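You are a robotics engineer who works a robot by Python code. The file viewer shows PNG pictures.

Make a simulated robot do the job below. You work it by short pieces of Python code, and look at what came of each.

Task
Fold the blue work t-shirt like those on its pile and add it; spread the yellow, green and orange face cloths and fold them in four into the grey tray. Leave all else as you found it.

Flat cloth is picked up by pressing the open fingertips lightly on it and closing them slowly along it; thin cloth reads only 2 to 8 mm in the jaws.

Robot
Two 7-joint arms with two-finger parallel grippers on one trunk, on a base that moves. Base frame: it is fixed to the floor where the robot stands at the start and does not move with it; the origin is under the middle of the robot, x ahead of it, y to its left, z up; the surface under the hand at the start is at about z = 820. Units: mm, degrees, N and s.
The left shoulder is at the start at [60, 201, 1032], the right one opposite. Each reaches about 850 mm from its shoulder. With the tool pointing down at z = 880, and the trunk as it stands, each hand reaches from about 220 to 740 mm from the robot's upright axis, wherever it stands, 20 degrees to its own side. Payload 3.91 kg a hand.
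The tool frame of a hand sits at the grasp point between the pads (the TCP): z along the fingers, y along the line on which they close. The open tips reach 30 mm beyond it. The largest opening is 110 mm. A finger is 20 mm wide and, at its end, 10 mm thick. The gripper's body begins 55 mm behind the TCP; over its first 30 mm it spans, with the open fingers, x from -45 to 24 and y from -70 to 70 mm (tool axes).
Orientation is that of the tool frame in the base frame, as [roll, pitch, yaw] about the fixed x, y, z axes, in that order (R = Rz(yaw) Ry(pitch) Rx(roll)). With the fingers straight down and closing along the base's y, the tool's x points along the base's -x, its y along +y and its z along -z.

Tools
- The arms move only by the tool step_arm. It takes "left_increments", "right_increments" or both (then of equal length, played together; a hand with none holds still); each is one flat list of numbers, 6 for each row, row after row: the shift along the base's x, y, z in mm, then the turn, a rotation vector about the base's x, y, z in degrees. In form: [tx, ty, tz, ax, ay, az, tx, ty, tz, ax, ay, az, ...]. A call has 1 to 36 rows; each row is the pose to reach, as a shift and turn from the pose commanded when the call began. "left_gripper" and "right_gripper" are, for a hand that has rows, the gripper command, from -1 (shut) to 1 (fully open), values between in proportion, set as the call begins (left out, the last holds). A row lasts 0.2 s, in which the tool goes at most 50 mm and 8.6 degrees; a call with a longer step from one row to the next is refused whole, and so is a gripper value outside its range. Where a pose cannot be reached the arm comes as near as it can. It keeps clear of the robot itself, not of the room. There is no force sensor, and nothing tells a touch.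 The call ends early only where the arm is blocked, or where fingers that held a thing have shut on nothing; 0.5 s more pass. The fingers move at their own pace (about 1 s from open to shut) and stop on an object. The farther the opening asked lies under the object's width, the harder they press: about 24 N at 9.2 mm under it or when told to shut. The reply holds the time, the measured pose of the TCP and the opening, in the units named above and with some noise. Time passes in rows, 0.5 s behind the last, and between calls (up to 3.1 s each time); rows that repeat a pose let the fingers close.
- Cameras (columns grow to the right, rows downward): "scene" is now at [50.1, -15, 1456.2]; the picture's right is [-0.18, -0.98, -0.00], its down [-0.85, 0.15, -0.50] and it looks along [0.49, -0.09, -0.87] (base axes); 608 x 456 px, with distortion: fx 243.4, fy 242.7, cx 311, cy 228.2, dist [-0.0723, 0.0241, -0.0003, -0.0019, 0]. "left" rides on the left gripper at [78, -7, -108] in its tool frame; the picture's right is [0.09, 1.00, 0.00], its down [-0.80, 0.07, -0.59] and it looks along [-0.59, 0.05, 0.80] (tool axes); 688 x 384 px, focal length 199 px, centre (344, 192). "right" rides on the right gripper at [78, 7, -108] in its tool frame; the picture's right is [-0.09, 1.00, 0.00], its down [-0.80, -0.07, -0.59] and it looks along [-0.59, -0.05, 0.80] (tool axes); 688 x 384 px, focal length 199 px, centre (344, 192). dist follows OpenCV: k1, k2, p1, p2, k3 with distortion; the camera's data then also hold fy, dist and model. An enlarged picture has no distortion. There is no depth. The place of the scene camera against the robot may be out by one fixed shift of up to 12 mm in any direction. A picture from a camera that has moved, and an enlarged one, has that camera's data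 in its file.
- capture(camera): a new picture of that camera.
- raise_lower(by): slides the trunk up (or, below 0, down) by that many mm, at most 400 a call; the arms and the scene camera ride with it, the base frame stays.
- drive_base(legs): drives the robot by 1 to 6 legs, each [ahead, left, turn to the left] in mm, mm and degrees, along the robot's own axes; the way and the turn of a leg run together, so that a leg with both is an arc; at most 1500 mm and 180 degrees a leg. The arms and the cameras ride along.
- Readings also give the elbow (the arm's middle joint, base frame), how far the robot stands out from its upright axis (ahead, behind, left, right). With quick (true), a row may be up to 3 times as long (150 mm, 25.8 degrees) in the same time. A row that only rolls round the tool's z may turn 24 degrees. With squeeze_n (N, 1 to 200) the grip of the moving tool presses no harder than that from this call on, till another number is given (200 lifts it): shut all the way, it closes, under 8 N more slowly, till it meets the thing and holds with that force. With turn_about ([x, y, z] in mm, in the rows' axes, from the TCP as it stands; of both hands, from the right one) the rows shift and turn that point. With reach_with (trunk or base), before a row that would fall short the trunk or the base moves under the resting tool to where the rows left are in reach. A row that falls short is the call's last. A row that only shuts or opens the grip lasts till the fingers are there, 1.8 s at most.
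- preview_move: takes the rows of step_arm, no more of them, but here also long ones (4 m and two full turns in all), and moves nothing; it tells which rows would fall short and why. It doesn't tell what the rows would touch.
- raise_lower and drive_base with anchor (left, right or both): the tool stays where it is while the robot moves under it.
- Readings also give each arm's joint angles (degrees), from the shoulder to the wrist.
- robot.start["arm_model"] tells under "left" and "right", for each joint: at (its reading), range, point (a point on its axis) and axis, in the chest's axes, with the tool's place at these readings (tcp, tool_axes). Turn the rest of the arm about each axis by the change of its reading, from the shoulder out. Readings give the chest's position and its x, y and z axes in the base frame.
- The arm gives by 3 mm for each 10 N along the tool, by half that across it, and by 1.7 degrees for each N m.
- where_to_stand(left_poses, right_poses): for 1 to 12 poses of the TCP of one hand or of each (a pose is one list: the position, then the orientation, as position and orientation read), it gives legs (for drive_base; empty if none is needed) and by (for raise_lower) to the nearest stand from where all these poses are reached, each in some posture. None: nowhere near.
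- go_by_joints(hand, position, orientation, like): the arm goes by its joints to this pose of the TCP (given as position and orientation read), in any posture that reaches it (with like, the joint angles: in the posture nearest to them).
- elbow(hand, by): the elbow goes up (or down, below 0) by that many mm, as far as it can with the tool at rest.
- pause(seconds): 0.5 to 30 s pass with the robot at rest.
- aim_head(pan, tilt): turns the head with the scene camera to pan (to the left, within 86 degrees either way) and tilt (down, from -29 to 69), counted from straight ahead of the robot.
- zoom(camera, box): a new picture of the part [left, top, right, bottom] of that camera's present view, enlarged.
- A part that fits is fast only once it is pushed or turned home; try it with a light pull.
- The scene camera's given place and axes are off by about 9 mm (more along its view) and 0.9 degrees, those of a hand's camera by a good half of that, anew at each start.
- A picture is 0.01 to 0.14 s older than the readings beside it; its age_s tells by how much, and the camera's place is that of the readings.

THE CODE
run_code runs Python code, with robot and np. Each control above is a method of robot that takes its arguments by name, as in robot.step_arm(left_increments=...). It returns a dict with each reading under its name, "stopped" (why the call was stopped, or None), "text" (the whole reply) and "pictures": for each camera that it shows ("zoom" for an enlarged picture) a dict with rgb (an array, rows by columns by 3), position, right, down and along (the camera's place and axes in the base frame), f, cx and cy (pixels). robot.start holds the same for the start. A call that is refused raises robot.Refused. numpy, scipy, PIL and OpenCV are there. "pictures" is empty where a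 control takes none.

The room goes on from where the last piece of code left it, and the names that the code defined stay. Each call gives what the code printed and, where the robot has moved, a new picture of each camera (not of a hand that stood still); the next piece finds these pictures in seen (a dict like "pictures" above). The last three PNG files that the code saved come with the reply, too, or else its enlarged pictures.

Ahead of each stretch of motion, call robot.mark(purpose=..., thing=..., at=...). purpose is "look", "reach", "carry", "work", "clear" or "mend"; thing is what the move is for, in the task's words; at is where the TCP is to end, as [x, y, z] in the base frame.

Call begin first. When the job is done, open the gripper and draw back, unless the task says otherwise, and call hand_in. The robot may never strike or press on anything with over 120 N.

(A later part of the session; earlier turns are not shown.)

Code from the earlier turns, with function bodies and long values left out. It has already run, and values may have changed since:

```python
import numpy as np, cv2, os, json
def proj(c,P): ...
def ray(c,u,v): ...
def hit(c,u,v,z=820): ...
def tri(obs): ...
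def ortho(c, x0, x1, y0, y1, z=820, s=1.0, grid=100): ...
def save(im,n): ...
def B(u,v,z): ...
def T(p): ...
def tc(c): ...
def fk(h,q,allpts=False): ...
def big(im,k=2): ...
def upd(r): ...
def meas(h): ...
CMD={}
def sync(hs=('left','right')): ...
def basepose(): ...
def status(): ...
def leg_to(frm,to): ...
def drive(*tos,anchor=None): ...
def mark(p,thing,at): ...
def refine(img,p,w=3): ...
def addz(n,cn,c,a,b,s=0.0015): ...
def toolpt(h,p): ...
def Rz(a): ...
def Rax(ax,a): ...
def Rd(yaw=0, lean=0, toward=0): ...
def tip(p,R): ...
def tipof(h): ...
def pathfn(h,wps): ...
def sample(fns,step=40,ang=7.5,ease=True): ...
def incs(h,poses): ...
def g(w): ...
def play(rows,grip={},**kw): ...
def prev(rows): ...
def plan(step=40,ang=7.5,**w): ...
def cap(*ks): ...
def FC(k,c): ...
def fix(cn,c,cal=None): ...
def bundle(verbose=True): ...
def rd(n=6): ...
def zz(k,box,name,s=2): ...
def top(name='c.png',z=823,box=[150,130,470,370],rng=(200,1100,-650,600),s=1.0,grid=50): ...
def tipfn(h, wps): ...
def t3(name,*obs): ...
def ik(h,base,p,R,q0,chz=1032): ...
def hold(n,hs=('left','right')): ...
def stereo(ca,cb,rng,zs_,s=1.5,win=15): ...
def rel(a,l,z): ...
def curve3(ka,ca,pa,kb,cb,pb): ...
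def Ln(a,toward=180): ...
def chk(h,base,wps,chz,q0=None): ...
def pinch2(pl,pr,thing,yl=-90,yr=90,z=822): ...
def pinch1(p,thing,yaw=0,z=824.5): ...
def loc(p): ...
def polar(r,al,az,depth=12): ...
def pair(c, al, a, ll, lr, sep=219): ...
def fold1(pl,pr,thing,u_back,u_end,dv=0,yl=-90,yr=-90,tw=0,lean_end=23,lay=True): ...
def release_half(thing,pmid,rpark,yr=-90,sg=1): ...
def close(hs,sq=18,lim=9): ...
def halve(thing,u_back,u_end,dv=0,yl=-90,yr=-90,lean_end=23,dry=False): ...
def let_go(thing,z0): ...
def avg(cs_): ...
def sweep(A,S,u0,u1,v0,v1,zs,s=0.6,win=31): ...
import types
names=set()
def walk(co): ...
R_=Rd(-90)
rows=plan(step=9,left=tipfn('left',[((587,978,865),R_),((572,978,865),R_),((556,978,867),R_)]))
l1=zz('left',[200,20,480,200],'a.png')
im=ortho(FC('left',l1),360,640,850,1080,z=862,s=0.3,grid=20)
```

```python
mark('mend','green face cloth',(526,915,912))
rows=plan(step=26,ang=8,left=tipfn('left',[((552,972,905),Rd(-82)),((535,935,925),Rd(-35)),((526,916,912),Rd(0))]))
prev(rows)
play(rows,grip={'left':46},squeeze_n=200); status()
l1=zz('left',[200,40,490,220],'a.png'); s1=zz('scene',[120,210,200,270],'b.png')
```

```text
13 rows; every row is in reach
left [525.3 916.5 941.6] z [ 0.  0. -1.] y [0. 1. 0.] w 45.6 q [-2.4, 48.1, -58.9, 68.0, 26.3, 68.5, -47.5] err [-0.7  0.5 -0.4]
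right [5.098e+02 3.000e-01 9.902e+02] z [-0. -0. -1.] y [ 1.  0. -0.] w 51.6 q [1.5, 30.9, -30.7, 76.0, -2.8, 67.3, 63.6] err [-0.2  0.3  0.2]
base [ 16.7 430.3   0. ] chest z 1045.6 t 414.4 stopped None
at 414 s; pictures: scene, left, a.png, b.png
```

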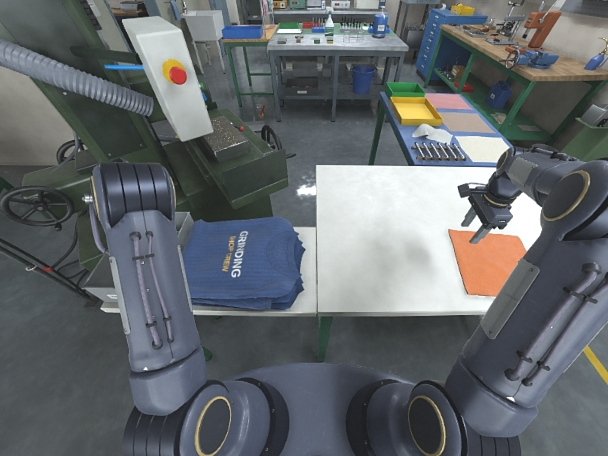

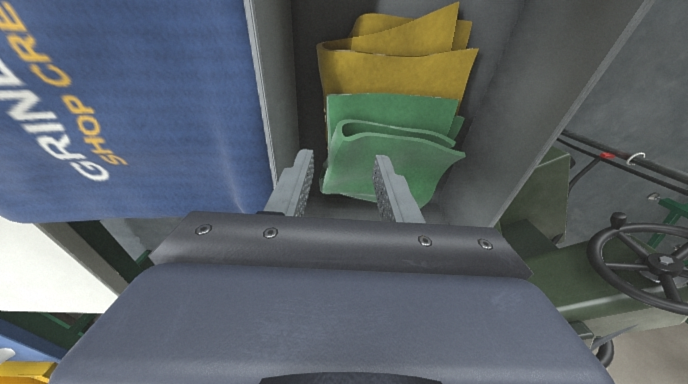

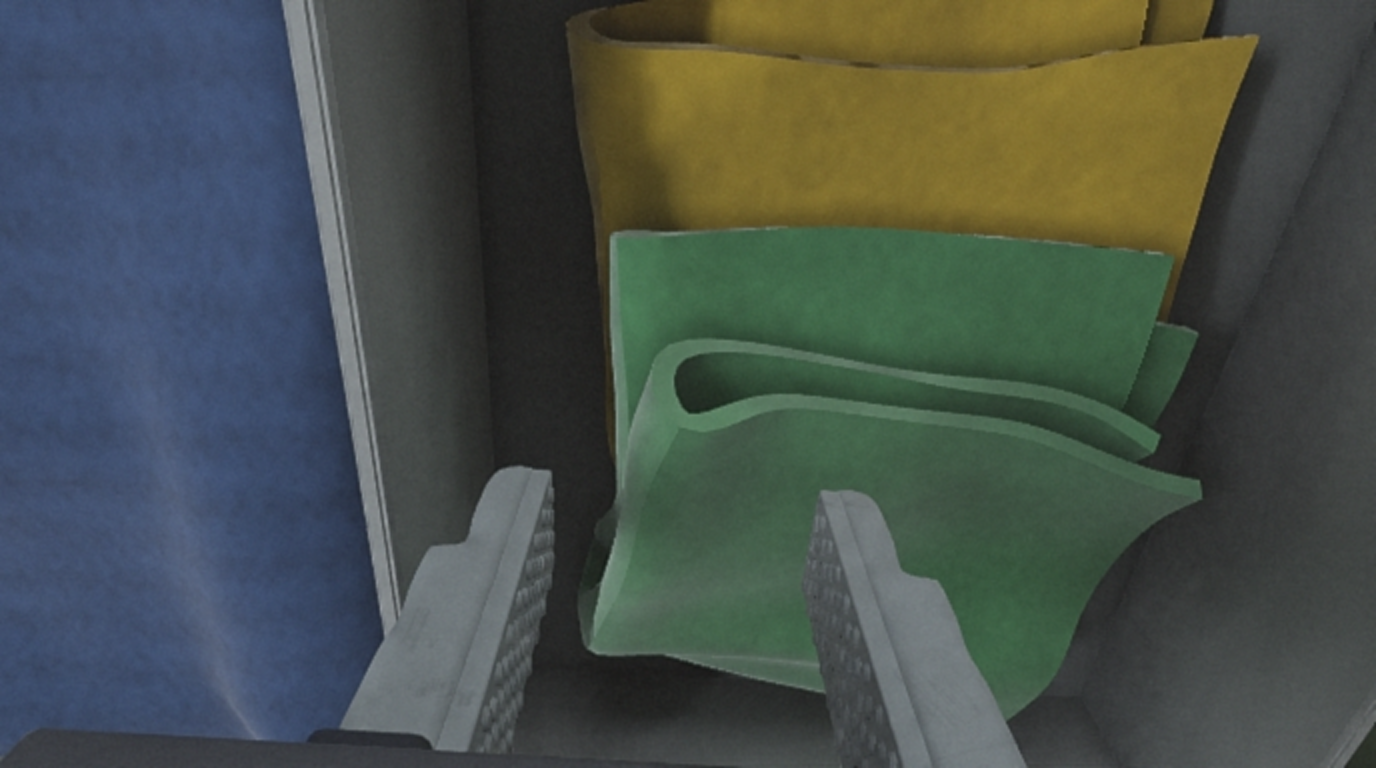

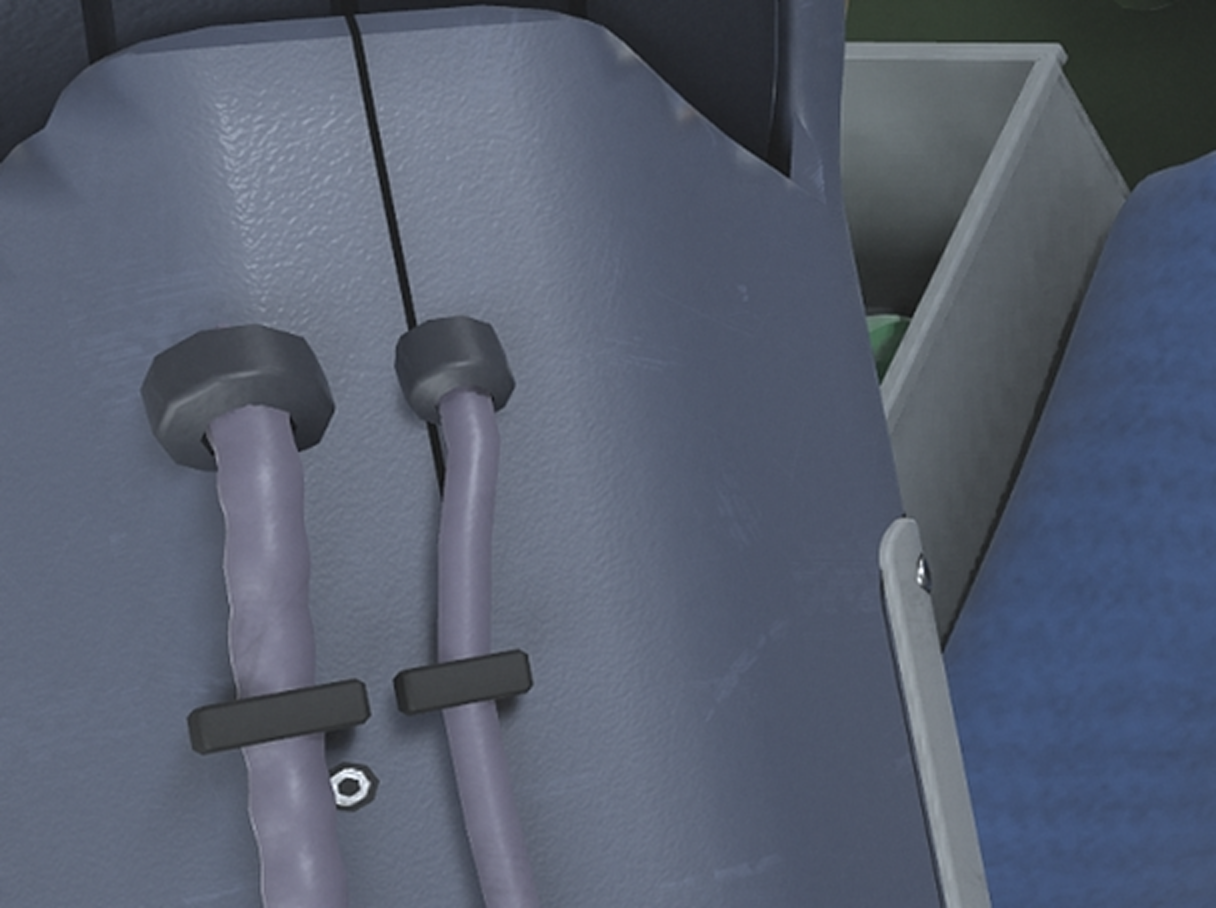

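```python
status()
cap()
import inspect
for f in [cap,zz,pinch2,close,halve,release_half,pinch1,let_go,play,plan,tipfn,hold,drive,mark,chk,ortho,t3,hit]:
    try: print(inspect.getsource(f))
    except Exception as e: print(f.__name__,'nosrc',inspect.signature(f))
zz('scene',[80,195,220,300],'a.png')
from PIL import Image
Image.fromarray(FC['left']['rgb']).resize((1376,768)).save('b.png')
```

```text
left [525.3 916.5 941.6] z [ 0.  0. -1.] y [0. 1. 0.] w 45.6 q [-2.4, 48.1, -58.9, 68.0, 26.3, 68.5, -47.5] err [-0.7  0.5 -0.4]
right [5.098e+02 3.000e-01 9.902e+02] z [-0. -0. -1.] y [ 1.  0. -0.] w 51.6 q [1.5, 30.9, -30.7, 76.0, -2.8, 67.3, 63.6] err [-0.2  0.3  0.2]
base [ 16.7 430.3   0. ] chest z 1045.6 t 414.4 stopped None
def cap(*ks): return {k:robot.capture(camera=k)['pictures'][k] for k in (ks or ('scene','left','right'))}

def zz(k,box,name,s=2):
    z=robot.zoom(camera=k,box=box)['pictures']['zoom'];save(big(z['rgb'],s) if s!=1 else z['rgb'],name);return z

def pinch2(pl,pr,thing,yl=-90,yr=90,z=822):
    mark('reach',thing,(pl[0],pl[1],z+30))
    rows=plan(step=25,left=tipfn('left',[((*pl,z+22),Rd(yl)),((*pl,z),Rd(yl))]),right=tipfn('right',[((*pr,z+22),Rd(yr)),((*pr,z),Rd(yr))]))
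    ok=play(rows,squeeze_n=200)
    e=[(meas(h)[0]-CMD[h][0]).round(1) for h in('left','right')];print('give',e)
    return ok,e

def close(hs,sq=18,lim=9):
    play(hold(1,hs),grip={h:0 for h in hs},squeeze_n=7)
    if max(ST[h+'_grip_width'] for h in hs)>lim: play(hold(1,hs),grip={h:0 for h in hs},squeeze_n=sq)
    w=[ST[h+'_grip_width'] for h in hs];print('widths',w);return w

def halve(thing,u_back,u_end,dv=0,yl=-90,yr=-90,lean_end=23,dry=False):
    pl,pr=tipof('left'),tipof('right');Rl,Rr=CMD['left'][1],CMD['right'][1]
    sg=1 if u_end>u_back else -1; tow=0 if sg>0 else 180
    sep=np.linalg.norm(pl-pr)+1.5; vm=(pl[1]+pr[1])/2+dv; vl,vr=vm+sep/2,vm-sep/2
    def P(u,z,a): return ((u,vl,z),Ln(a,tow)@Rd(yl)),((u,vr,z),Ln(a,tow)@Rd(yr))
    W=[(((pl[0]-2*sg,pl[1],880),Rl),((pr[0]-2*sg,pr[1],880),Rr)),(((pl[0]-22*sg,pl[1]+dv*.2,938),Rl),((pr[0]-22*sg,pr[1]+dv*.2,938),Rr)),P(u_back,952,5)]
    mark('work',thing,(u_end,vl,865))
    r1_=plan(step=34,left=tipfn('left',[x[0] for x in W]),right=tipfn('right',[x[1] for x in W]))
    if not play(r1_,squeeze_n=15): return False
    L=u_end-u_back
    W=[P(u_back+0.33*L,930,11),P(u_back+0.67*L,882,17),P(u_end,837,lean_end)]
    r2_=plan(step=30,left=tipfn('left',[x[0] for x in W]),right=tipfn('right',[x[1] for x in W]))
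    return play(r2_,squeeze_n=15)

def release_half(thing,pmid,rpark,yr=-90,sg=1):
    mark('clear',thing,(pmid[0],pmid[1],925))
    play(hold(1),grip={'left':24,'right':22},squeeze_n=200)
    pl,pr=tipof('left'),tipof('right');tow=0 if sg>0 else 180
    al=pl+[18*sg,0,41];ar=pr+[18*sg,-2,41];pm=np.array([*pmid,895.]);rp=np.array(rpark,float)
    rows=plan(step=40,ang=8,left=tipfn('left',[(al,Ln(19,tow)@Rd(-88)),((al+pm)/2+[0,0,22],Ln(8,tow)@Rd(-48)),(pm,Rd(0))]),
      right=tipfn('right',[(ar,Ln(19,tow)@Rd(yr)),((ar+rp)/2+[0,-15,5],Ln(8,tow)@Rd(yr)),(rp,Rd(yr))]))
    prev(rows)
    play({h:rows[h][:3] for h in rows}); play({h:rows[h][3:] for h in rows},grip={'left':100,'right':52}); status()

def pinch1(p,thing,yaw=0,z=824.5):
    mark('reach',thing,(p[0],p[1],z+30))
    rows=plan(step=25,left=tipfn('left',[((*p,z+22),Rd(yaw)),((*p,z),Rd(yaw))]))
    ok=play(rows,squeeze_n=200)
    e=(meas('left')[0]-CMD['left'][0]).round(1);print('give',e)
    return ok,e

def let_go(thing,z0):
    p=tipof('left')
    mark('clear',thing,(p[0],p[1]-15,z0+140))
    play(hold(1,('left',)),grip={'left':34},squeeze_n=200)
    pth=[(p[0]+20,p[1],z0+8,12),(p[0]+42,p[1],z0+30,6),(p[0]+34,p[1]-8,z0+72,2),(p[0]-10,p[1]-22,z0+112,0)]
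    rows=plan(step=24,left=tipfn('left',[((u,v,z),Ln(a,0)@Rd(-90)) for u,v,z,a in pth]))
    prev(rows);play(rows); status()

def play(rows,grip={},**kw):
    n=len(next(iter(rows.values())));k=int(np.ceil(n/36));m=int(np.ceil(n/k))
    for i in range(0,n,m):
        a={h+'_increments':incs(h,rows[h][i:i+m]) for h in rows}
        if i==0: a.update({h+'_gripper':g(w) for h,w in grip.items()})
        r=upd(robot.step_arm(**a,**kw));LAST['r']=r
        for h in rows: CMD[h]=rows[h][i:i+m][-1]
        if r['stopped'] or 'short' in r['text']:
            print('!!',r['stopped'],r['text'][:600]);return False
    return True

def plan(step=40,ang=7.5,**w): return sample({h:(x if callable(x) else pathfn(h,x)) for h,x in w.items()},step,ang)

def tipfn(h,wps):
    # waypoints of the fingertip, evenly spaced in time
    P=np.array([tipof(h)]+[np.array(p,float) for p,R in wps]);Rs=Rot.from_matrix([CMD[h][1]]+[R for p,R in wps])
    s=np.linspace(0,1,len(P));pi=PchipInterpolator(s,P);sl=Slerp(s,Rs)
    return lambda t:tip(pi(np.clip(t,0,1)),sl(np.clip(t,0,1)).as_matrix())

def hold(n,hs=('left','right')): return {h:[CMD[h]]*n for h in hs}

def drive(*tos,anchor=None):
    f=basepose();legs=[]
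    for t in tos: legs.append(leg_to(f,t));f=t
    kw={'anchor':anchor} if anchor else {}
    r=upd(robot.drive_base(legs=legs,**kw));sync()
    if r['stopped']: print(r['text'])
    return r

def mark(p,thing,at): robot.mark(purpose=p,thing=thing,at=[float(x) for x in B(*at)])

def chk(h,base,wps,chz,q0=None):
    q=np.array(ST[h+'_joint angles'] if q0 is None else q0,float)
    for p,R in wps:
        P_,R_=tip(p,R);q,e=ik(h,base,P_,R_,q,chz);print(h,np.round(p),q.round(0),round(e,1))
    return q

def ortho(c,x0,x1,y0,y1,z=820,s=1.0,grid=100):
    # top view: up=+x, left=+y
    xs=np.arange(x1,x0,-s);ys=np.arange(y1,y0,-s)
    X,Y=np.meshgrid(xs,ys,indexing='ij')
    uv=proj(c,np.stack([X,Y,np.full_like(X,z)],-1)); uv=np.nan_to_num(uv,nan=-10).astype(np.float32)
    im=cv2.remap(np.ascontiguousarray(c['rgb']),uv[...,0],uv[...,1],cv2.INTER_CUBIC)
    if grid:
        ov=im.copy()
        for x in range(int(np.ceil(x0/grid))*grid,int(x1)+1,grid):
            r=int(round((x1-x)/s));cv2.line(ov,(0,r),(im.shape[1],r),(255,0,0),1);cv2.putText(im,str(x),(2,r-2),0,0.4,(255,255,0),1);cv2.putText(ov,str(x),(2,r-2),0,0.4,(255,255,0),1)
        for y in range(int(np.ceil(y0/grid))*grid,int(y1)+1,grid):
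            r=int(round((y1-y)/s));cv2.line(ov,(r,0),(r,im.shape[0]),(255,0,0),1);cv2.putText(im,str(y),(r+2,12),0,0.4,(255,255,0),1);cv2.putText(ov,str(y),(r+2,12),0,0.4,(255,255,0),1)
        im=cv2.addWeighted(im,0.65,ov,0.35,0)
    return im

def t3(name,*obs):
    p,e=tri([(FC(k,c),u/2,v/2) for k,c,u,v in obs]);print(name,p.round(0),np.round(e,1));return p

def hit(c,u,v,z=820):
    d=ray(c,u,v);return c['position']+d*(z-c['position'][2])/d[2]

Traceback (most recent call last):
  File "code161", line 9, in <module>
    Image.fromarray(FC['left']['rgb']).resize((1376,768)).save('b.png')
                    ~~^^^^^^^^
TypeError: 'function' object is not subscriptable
at 414 s; pictures: a.png
```

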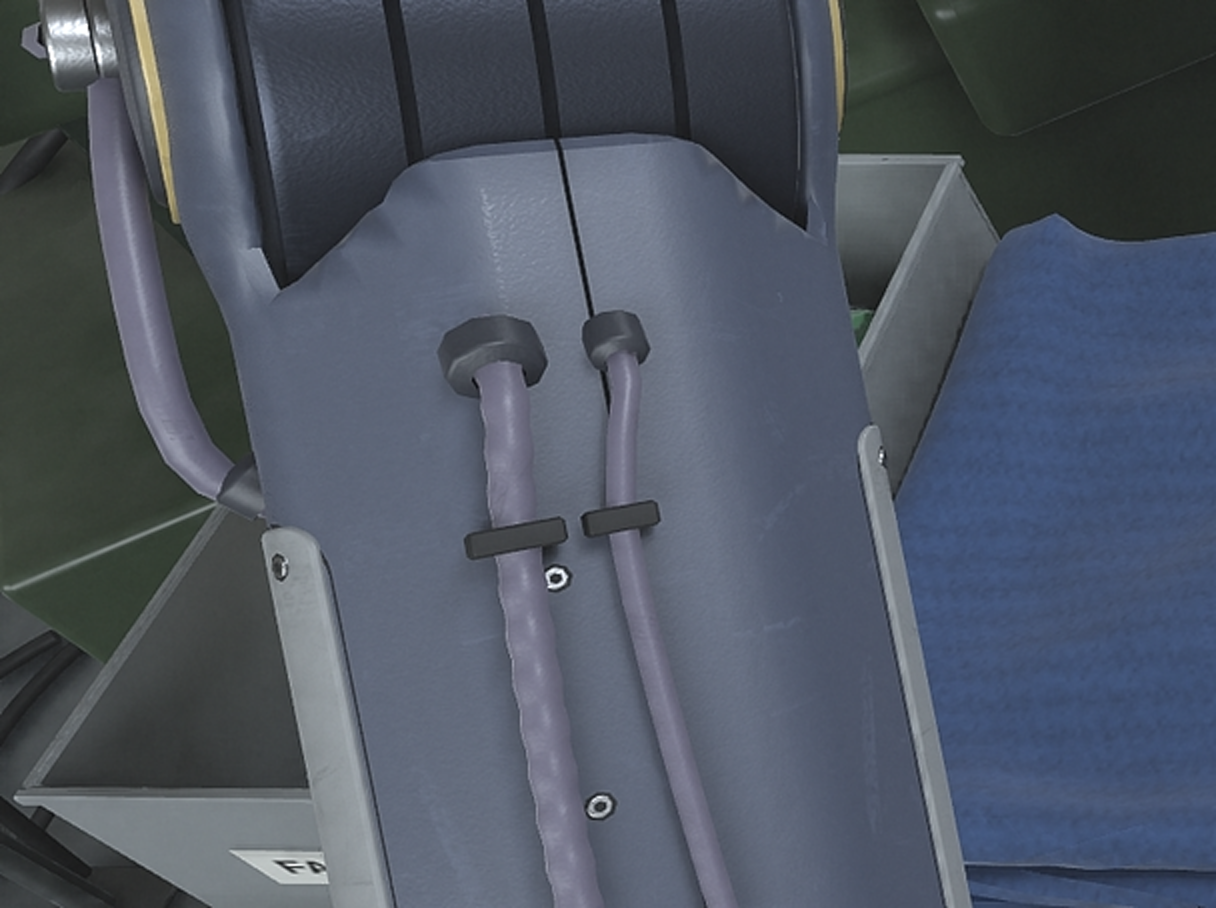

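```python
c=cap()
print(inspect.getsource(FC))
save(big(c['left']['rgb'],2),'a.png')
zz('left',[220,120,480,384],'b.png')
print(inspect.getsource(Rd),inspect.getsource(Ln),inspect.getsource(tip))
```

```text
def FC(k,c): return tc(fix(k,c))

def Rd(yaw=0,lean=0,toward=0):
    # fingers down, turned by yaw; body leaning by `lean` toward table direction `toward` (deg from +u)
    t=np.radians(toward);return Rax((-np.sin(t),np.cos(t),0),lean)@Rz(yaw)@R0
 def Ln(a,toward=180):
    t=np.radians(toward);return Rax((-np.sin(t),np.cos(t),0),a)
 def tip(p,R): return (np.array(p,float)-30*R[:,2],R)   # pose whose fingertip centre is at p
at 414 s; pictures: a.png, b.png
```

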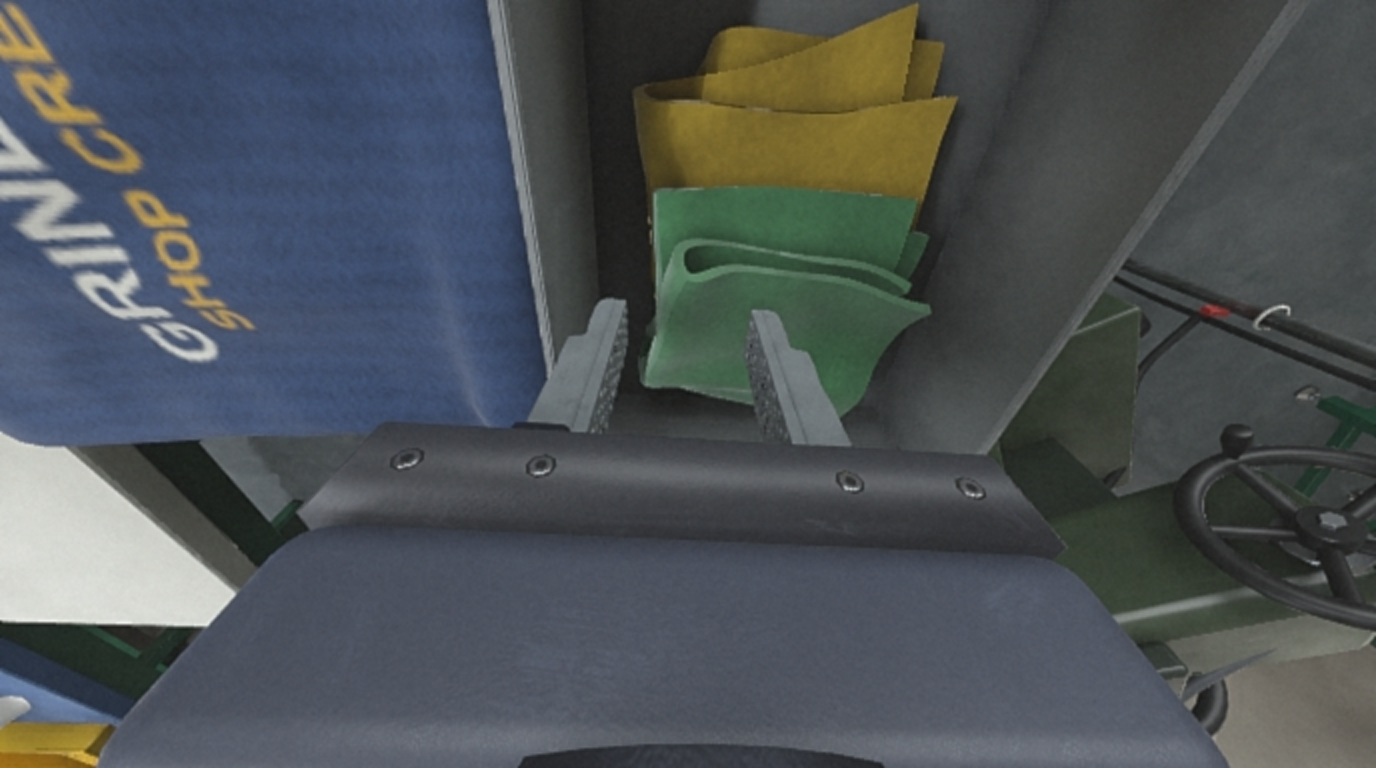

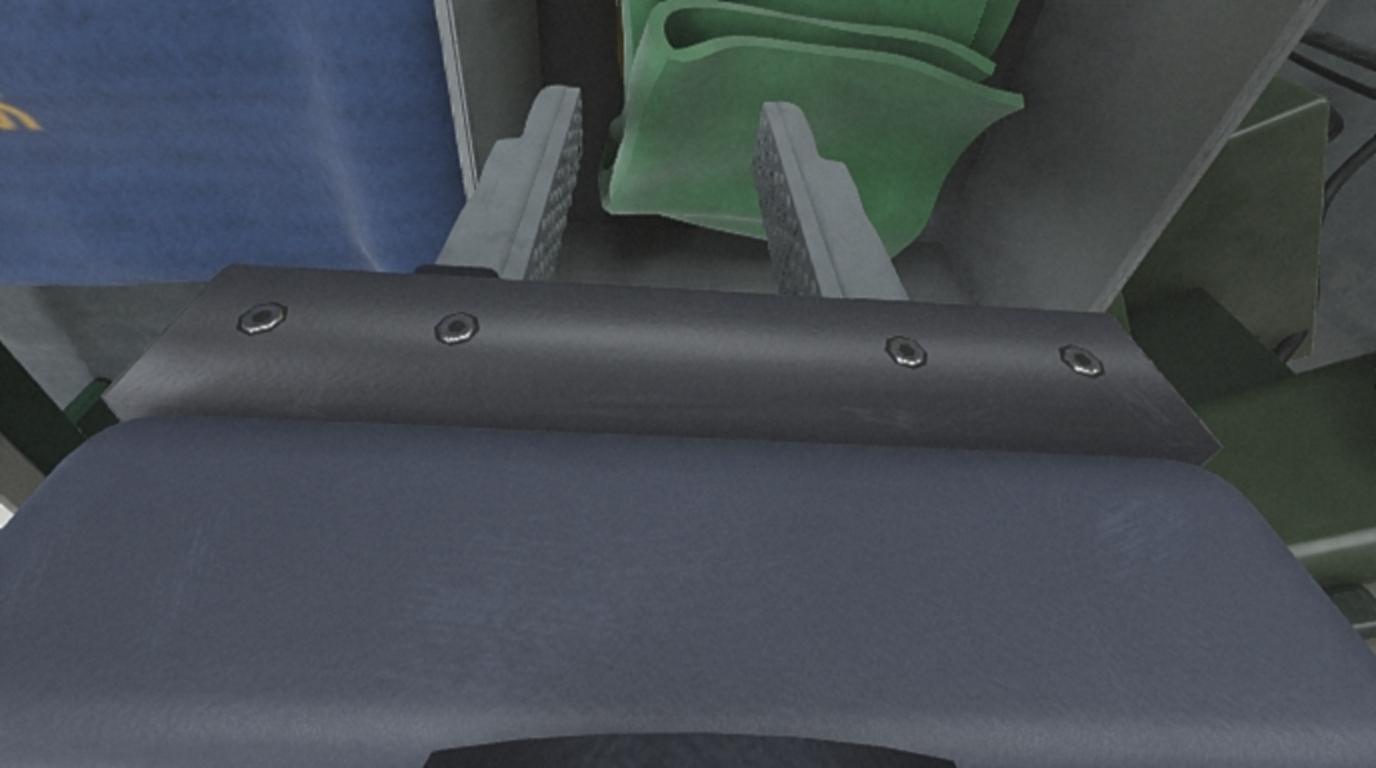

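```python
mark('mend','green face cloth',(526,916,910))
rows=plan(step=16,left=tipfn('left',[((526,916,880),Rd(0))]))
play(rows,squeeze_n=200)
play(hold(1,('left',)),grip={'left':0},squeeze_n=7)
status()
c=cap('left');save(big(c['left']['rgb'],2),'a.png')
```

```text
left [525.6 917.1 909.4] z [-0.    0.01 -1.  ] y [0.   1.   0.01] w 6.6 q [-0.5, 50.4, -56.8, 69.4, 27.2, 64.4, -48.2] err [-0.4  1.1 -0.6]
right [5.099e+02 4.000e-01 9.902e+02] z [-0. -0. -1.] y [ 1.  0. -0.] w 51.6 q [1.5, 30.9, -30.7, 76.0, -2.7, 67.3, 63.6] err [-0.1  0.4  0.2]
base [ 16.7 430.3   0. ] chest z 1045.6 t 418.6 stopped None
at 419 s; pictures: scene, left, a.png
```

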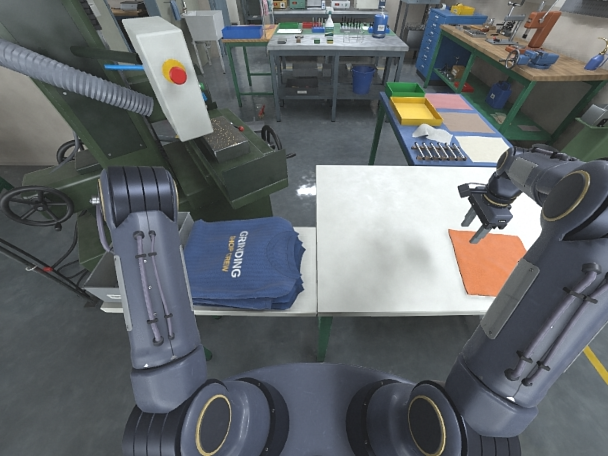

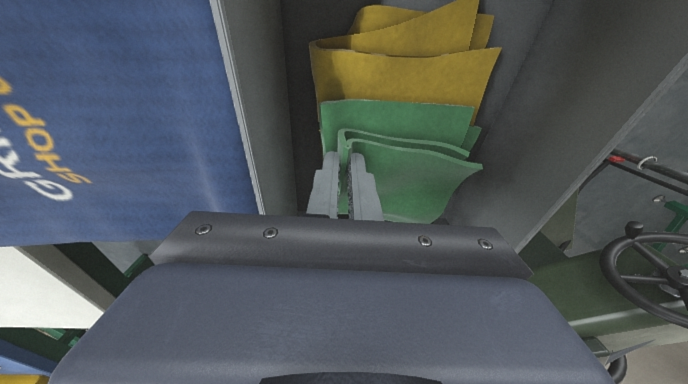

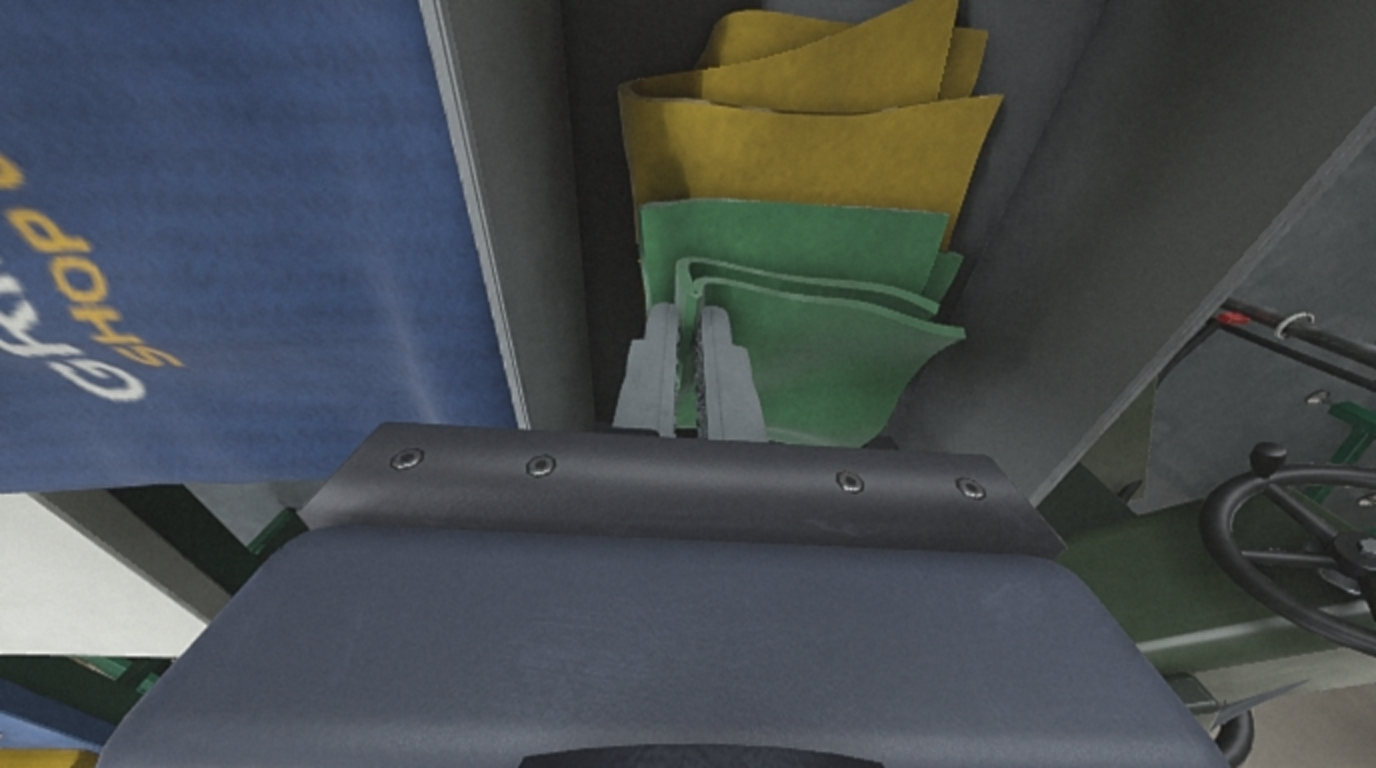

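```python
mark('mend','green face cloth',(501,912,908))
rows=plan(step=9,left=tipfn('left',[((514,914,881),Rd(4)),((501,911,878),Rd(8))]))
play(rows,squeeze_n=7)
status()
c=cap('left');save(big(c['left']['rgb'],2),'a.png')
```

```text
left [500.3 911.2 908. ] z [-0.  0. -1.] y [-0.14  0.99  0.  ] w 6.5 q [-3.4, 48.0, -59.1, 76.6, 27.8, 61.3, -42.7] err [-0.7  0.2  0. ]
right [5.098e+02 3.000e-01 9.903e+02] z [-0. -0. -1.] y [ 1.  0. -0.] w 51.6 q [1.5, 31.0, -30.7, 75.9, -2.7, 67.3, 63.6] err [-0.2  0.3  0.3]
base [ 16.7 430.3   0. ] chest z 1045.6 t 419.7 stopped None
at 420 s; pictures: scene, left, a.png
```

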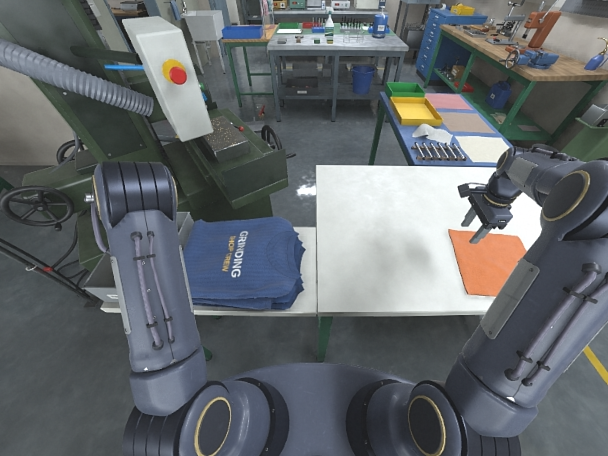

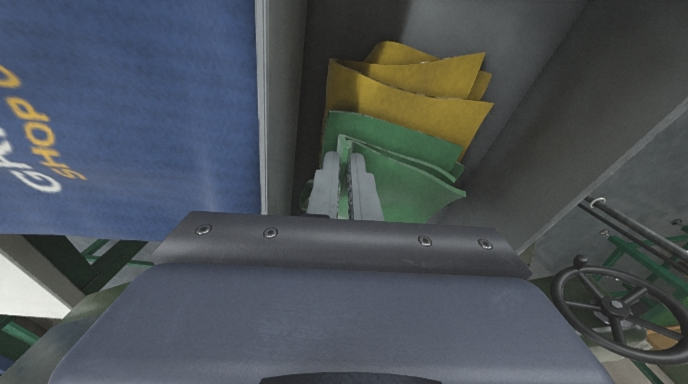

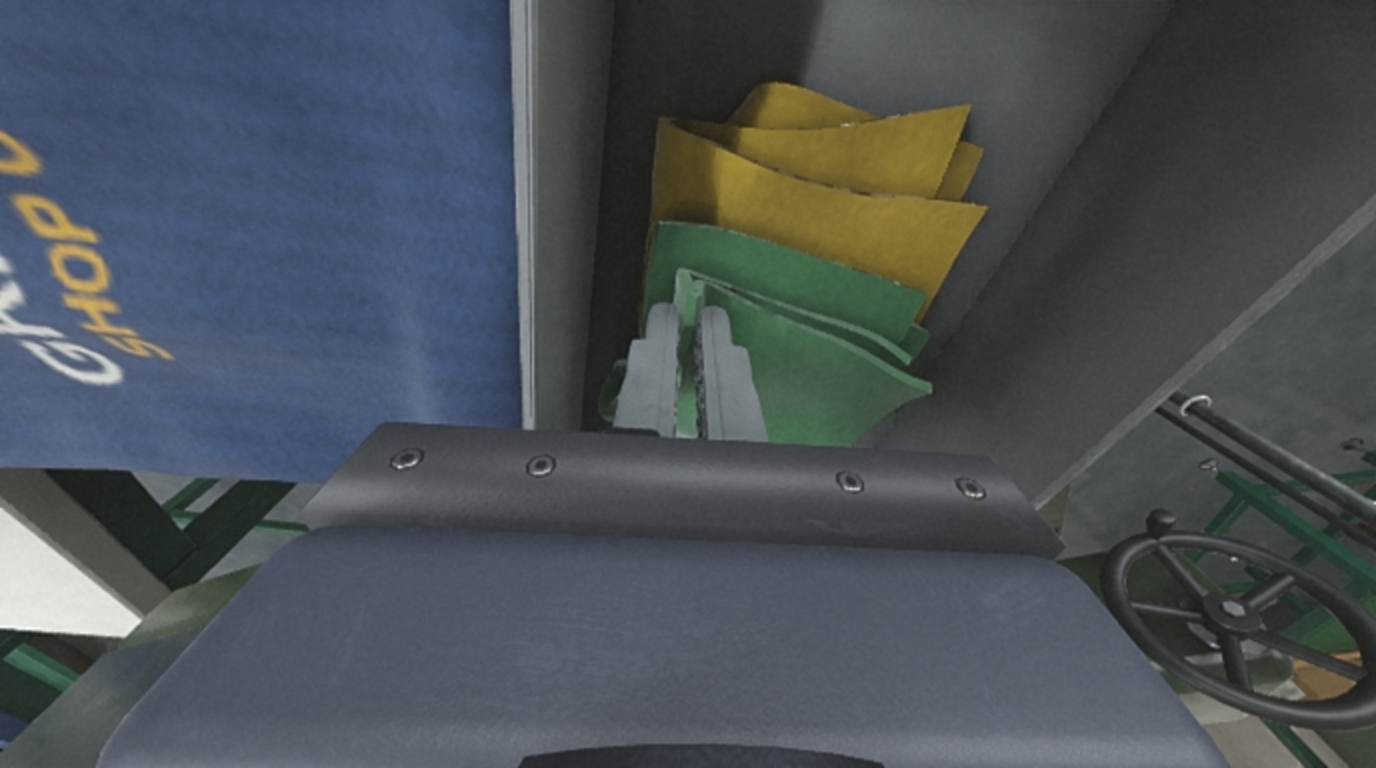

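```python
k=FC('left',c['left'])
for n,(x,y),zs in [('g bottom tube',(660,223),(855,867)),('g bottom corner',(924,292),(855,867)),('g bottom corner2',(928,330),(845,855)),('g top tube',(682,269),(880,888)),('g top c1',(910,362),(865,875)),('g top c2',(932,388),(870,880)),('y tube top',(660,118),(845,855)),('y c top',(988,207),(840,850)),('y c2',(970,105),(835,845)),('y c3',(983,147),(826,830)),('y tube bot',(775,83),(828,835))]:
    print(n,[hit(k,x/2,y/2,z).round(0) for z in zs])
z=zz('left',[280,20,520,230],'a.png')
zz('scene',[60,180,220,320],'b.png')
```

```text
g bottom tube [array([470., 894., 855.]), array([467., 894., 867.])]
g bottom corner [array([ 474., 1009.,  855.]), array([ 471., 1000.,  867.])]
g bottom corner2 [array([ 493., 1028.,  845.]), array([ 490., 1021.,  855.])]
g top tube [array([477., 905., 880.]), array([475., 904., 888.])]
g top c1 [array([ 502., 1014.,  865.]), array([ 498., 1006.,  875.])]
g top c2 [array([ 510., 1027.,  870.]), array([ 505., 1018.,  880.])]
y tube top [array([438., 888., 845.]), array([437., 889., 855.])]
y c top [array([ 439., 1025.,  840.]), array([ 439., 1018.,  850.])]
y c2 [array([ 409., 1000.,  835.]), array([411., 994., 845.])]
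y c3 [array([ 420., 1019.,  826.]), array([ 420., 1016.,  830.])]
y tube bot [array([418., 928., 828.]), array([419., 926., 835.])]
at 420 s; pictures: a.png, b.png
```

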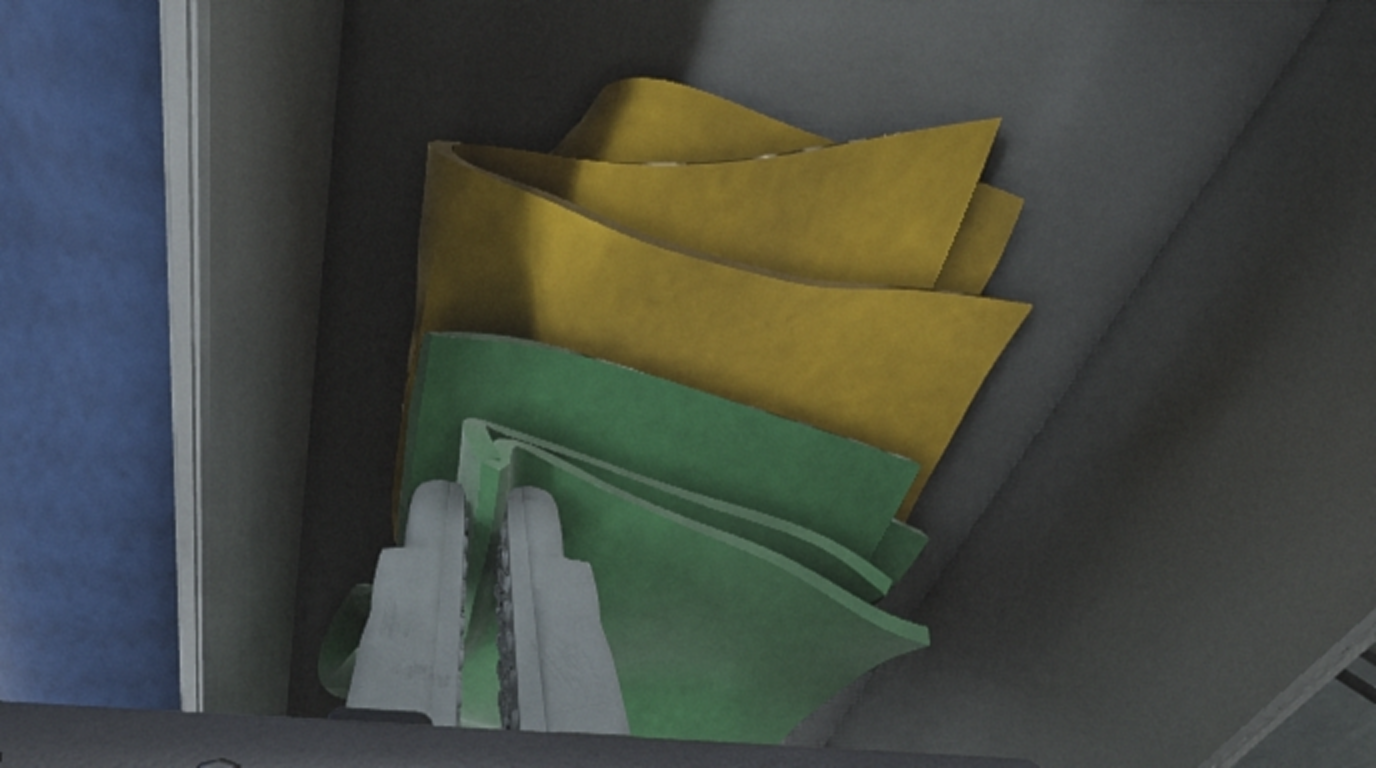

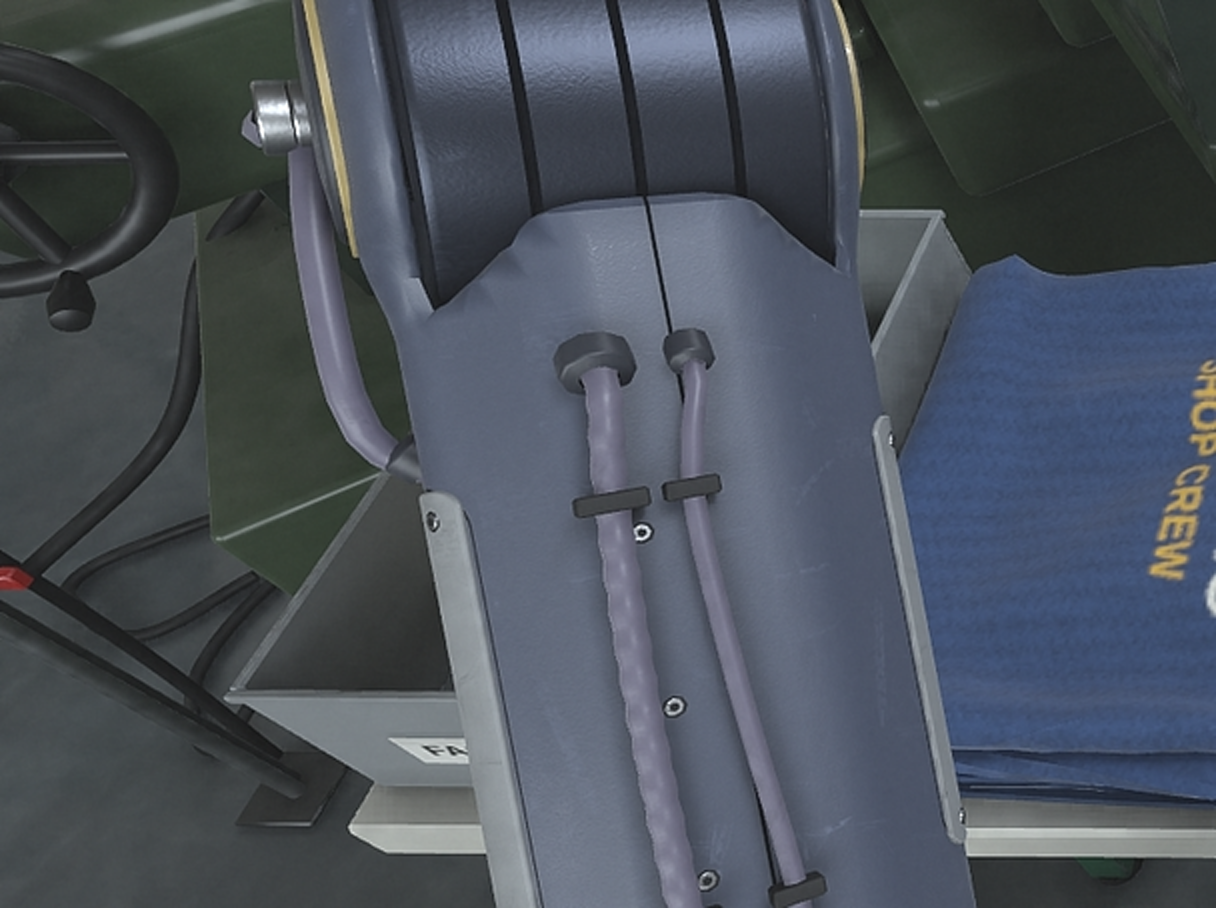

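```python
P1,R1=meas('left')[0],CMD['left'][1]
P0_,R0_=np.array([525.6,917.1,909.4]),Rd(0)
D=R0_@R1.T
k0=dict(k);k0['position']=P0_+D@(np.array(k['position'])-P1)
for a in('right','down','along'):k0[a]=D@np.array(k[a])
for n,(x,y),zs in [('g bottom tube',(643,205),(855,867)),('g bottom corner',(948,213),(855,867)),('g bottom corner2',(962,255),(845,855)),('g top tube',(682,260),(880,888)),('g top c1',(937,310),(865,875)),('g top c2',(965,333),(870,880)),('y tube top',(622,85),(845,855)),('y c top',(1003,95),(840,850)),('y c3',(988,31),(826,830))]:
    print(n,[hit(k0,x/2,y/2,z).round(0) for z in zs])
for n,a,b in [('y tube top',(622,85),(660,118)),('y c top',(1003,95),(988,207)),('y c3',(988,31),(983,147))]:
    print(n,tri([(k0,a[0]/2,a[1]/2),(k,b[0]/2,b[1]/2)]))
```

```text
g bottom tube [array([488., 898., 855.]), array([485., 899., 867.])]
g bottom corner [array([ 482., 1014.,  855.]), array([ 480., 1007.,  867.])]
g bottom corner2 [array([ 500., 1034.,  845.]), array([ 497., 1027.,  855.])]
g top tube [array([499., 914., 880.]), array([497., 913., 888.])]
g top c1 [array([ 517., 1020.,  865.]), array([ 513., 1013.,  875.])]
g top c2 [array([ 524., 1033.,  870.]), array([ 520., 1025.,  880.])]
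y tube top [array([452., 889., 845.]), array([452., 891., 855.])]
y c top [array([ 444., 1026.,  840.]), array([ 445., 1019.,  850.])]
y c3 [array([ 426., 1019.,  826.]), array([ 426., 1017.,  830.])]
y tube top (array([445.75872249, 881.13355349, 753.42797794]), [5.530795450018854, 5.530795450018829])
y c top (array([ 441.19183721, 1049.18809342,  805.62142956]), [1.3732991554296197, 1.3732991554293261])
y c3 (array([ 418.07215124, 1044.67561508,  783.74575876]), [1.6376224542619817, 1.6376224542618376])
at 420 s; pictures: none, as the robot has not moved
```

```python
mark('clear','green face cloth',(480,915,1020))
play(hold(1,('left',)),grip={'left':36},squeeze_n=200)
rows=plan(step=30,left=tipfn('left',[((500,911,925),Rd(7)),((485,915,985),Rd(-8))]))
prev(rows);play(rows);status()
c=cap('left');k=FC('left',c['left'])
zz('left',[260,60,460,230],'a.png')
save(ortho(k,350,640,850,1080,z=865,s=0.4,grid=50),'b.png')
```

```text
5 rows; every row is in reach
left [ 484.3  915.5 1014.6] z [ 0.  0. -1.] y [0.14 0.99 0.01] w 35.5 q [-8.9, 37.0, -62.2, 72.6, 18.5, 73.1, -54.6] err [-0.7  0.5 -0.4]
right [5.100e+02 3.000e-01 9.902e+02] z [-0. -0. -1.] y [ 1.  0. -0.] w 51.6 q [1.5, 31.0, -30.7, 75.9, -2.7, 67.4, 63.7] err [-0.   0.3  0.2]
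base [ 16.7 430.3   0. ] chest z 1045.2 t 422.3 stopped None
at 422 s; pictures: scene, left, a.png, b.png
```

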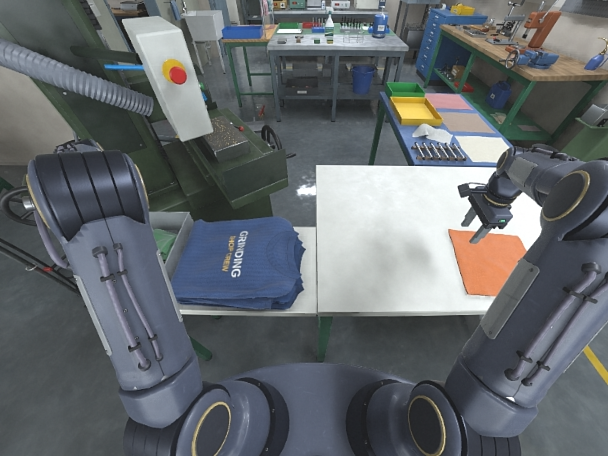

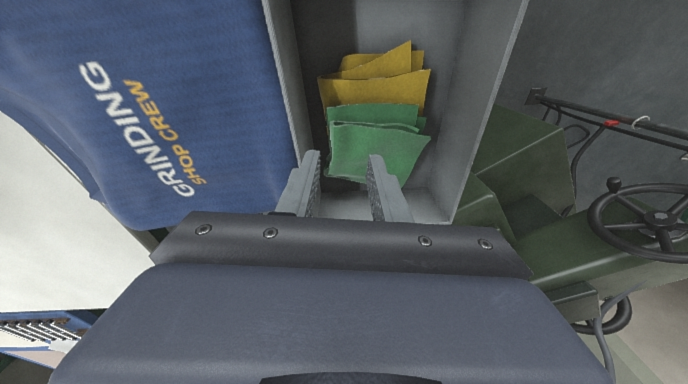

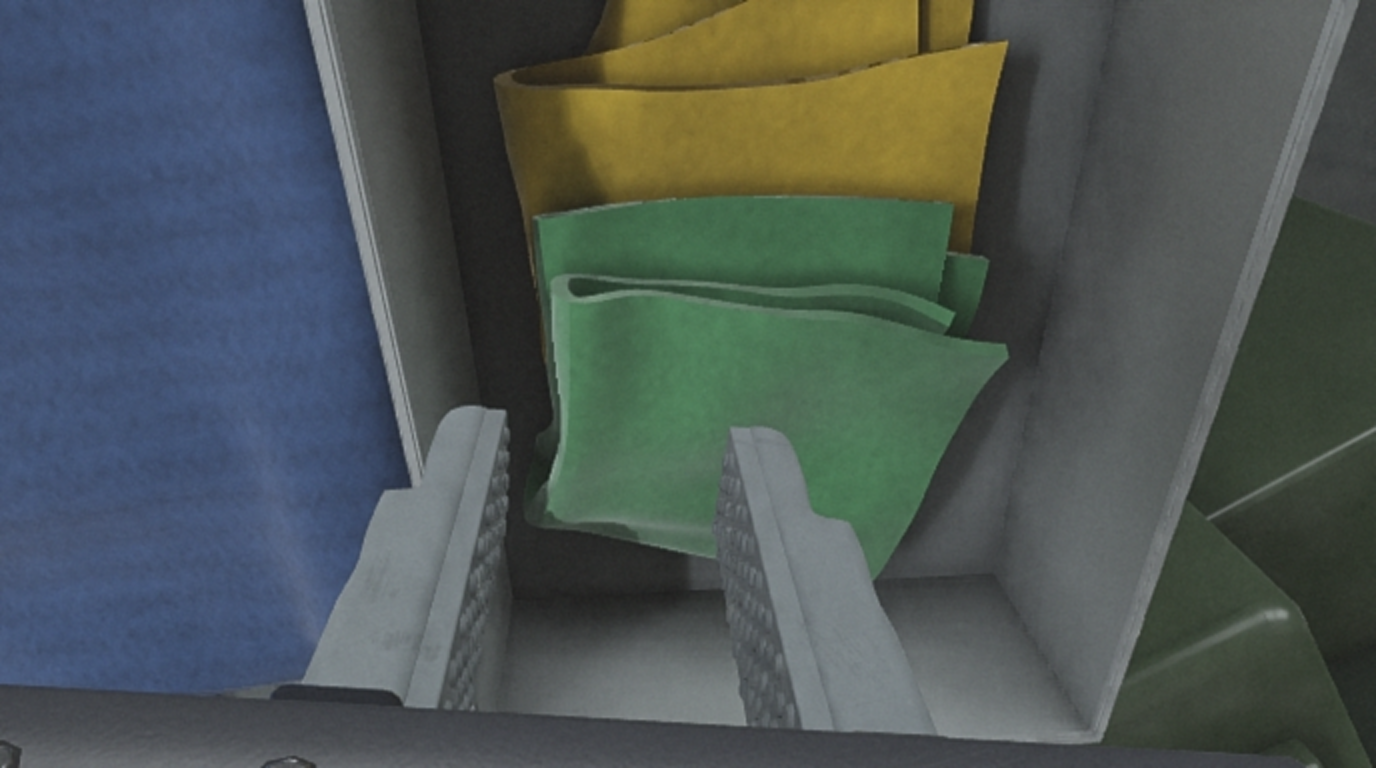

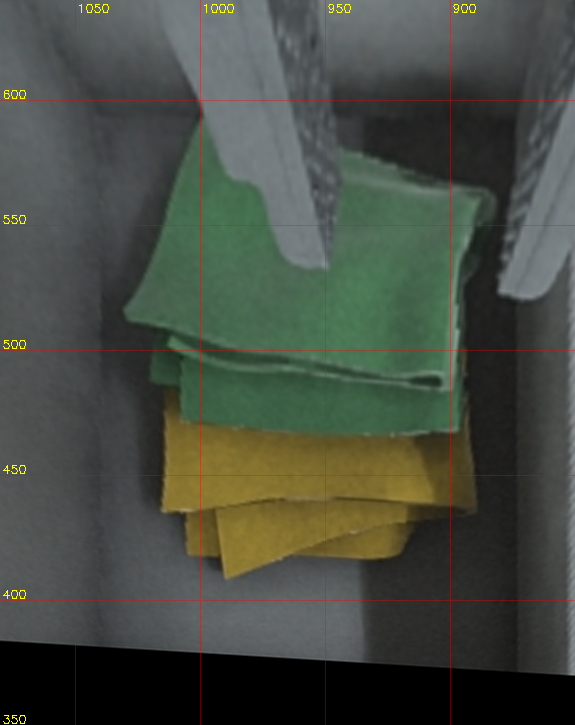

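```python
bs=(15,80,0)
q=chk('left',bs,[((513,-47,887),Rd(-96)),((513,-47,822),Rd(-96)),((380,-47,952),Ln(5,0)@Rd(-90)),((530,-47,837),Ln(21,0)@Rd(-90)),((470,-165,895),Rd(0)),((470,-165,824),Rd(0))],1045,q0=[0,35,10,80,0,65,-90])
q=chk('right',bs,[((492,-263,887),Rd(-96)),((492,-263,822),Rd(-96)),((380,-263,952),Ln(5,0)@Rd(-90)),((530,-263,837),Ln(21,0)@Rd(-90)),((510,-370,960),Rd(-90))],1045)
print(robot.start['arm_model']['left'])
```

```text
left [513 -47 887] [-39.  64.  -3.  64. -14.  65. -51.] 0.0
left [513 -47 822] [-38.  69.  -4.  66. -15.  58. -51.] 0.0
left [380 -47 952] [-49.  48.  -2.  84.  -9.  67. -37.] 0.0
left [530 -47 837] [-30.  86.   1.  28.  -6.  94. -55.] 0.0
left [ 470 -165  895] [-56.  77. -20.  45.   7.  75.  46.] 0.0
left [ 470 -165  824] [-55.  82. -20.  48.   7.  67.  46.] 0.0
right [ 492 -263  887] [ -8.  34. -32.  93.  -2.  51.  79.] 0.0
right [ 492 -263  822] [ -4.  41. -30.  95.  -0.  41.  77.] 0.0
right [ 380 -263  952] [-13.  12. -32. 108. -16.  61.  81.] 0.0
right [ 530 -263  837] [  2.  56. -23.  62.  -6.  79.  78.] 0.0
right [ 510 -370  960] [  8.  31. -24.  73.  -6.  68.  64.] 0.0
{'at': [-37.14, 32.66, -5.56, 84.49, -14.44, 74.23, 37.54], 'range': [[-129.0, 129.0], [-84.0, 118.0], [-147.0, 147.0], [2.0, 152.0], [-164.0, 164.0], [-115.0, 115.0], [-172.0, 172.0]], 'point': [[58.6, 146.9, -151.0], [58.3, 202.2, 0.2], [101.8, 200.5, 91.8], [203.3, 196.6, 305.5], [279.6, 138.1, 278.8], [441.9, 13.7, 222.0], [442.2, 13.6, 152.0]], 'axis': [[-0.0015, 0.3436, 0.9391], [0.6042, 0.7486, -0.273], [-0.4287, 0.0166, -0.9033], [0.5363, 0.8093, -0.2396], [-0.7648, 0.5861, 0.2675], [0.6084, 0.7937, 0.0006], [-0.0039, 0.0022, 1.0]], 'slides': [False, False, False, False, False, False, False], 'tcp': [442.7, 13.3, 17.0], 'tool_axes': [[-1.0, -0.0013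, -0.0039], [-0.0012, 1.0, -0.0022], [0.0039, -0.0022, -1.0]]}
at 422 s; pictures: none, as the robot has not moved
```

```python
mark('reach','orange face cloth',(484,505,1015))
drive((15,20,0));status()
c=cap('scene');k=FC('scene',c['scene'])
z=robot.zoom(camera='scene',box=[290,200,450,320])['pictures']['zoom']
kz=FC('scene',z)
save(ortho(kz,330,700,-340,30,z=823,s=0.4,grid=50),'a.png')
save(big(z['rgb'],2),'b.png')
```

```text
left [ 482.3  501.4 1014.5] z [ 0.  0. -1.] y [0.14 0.99 0.  ] w 35.5 q [-8.7, 37.1, -62.1, 72.3, 18.6, 73.4, -54.5] err [0. 0. 0.]
right [ 509.1 -413.9  990.7] z [-0. -0. -1.] y [ 1.  0. -0.] w 51.6 q [1.5, 30.9, -30.7, 75.9, -2.7, 67.4, 63.7] err [0. 0. 0.]
base [16.4 17.5 -0.1] chest z 1045.2 t 424.9 stopped None
at 425 s; pictures: scene, right, left, a.png, b.png
```

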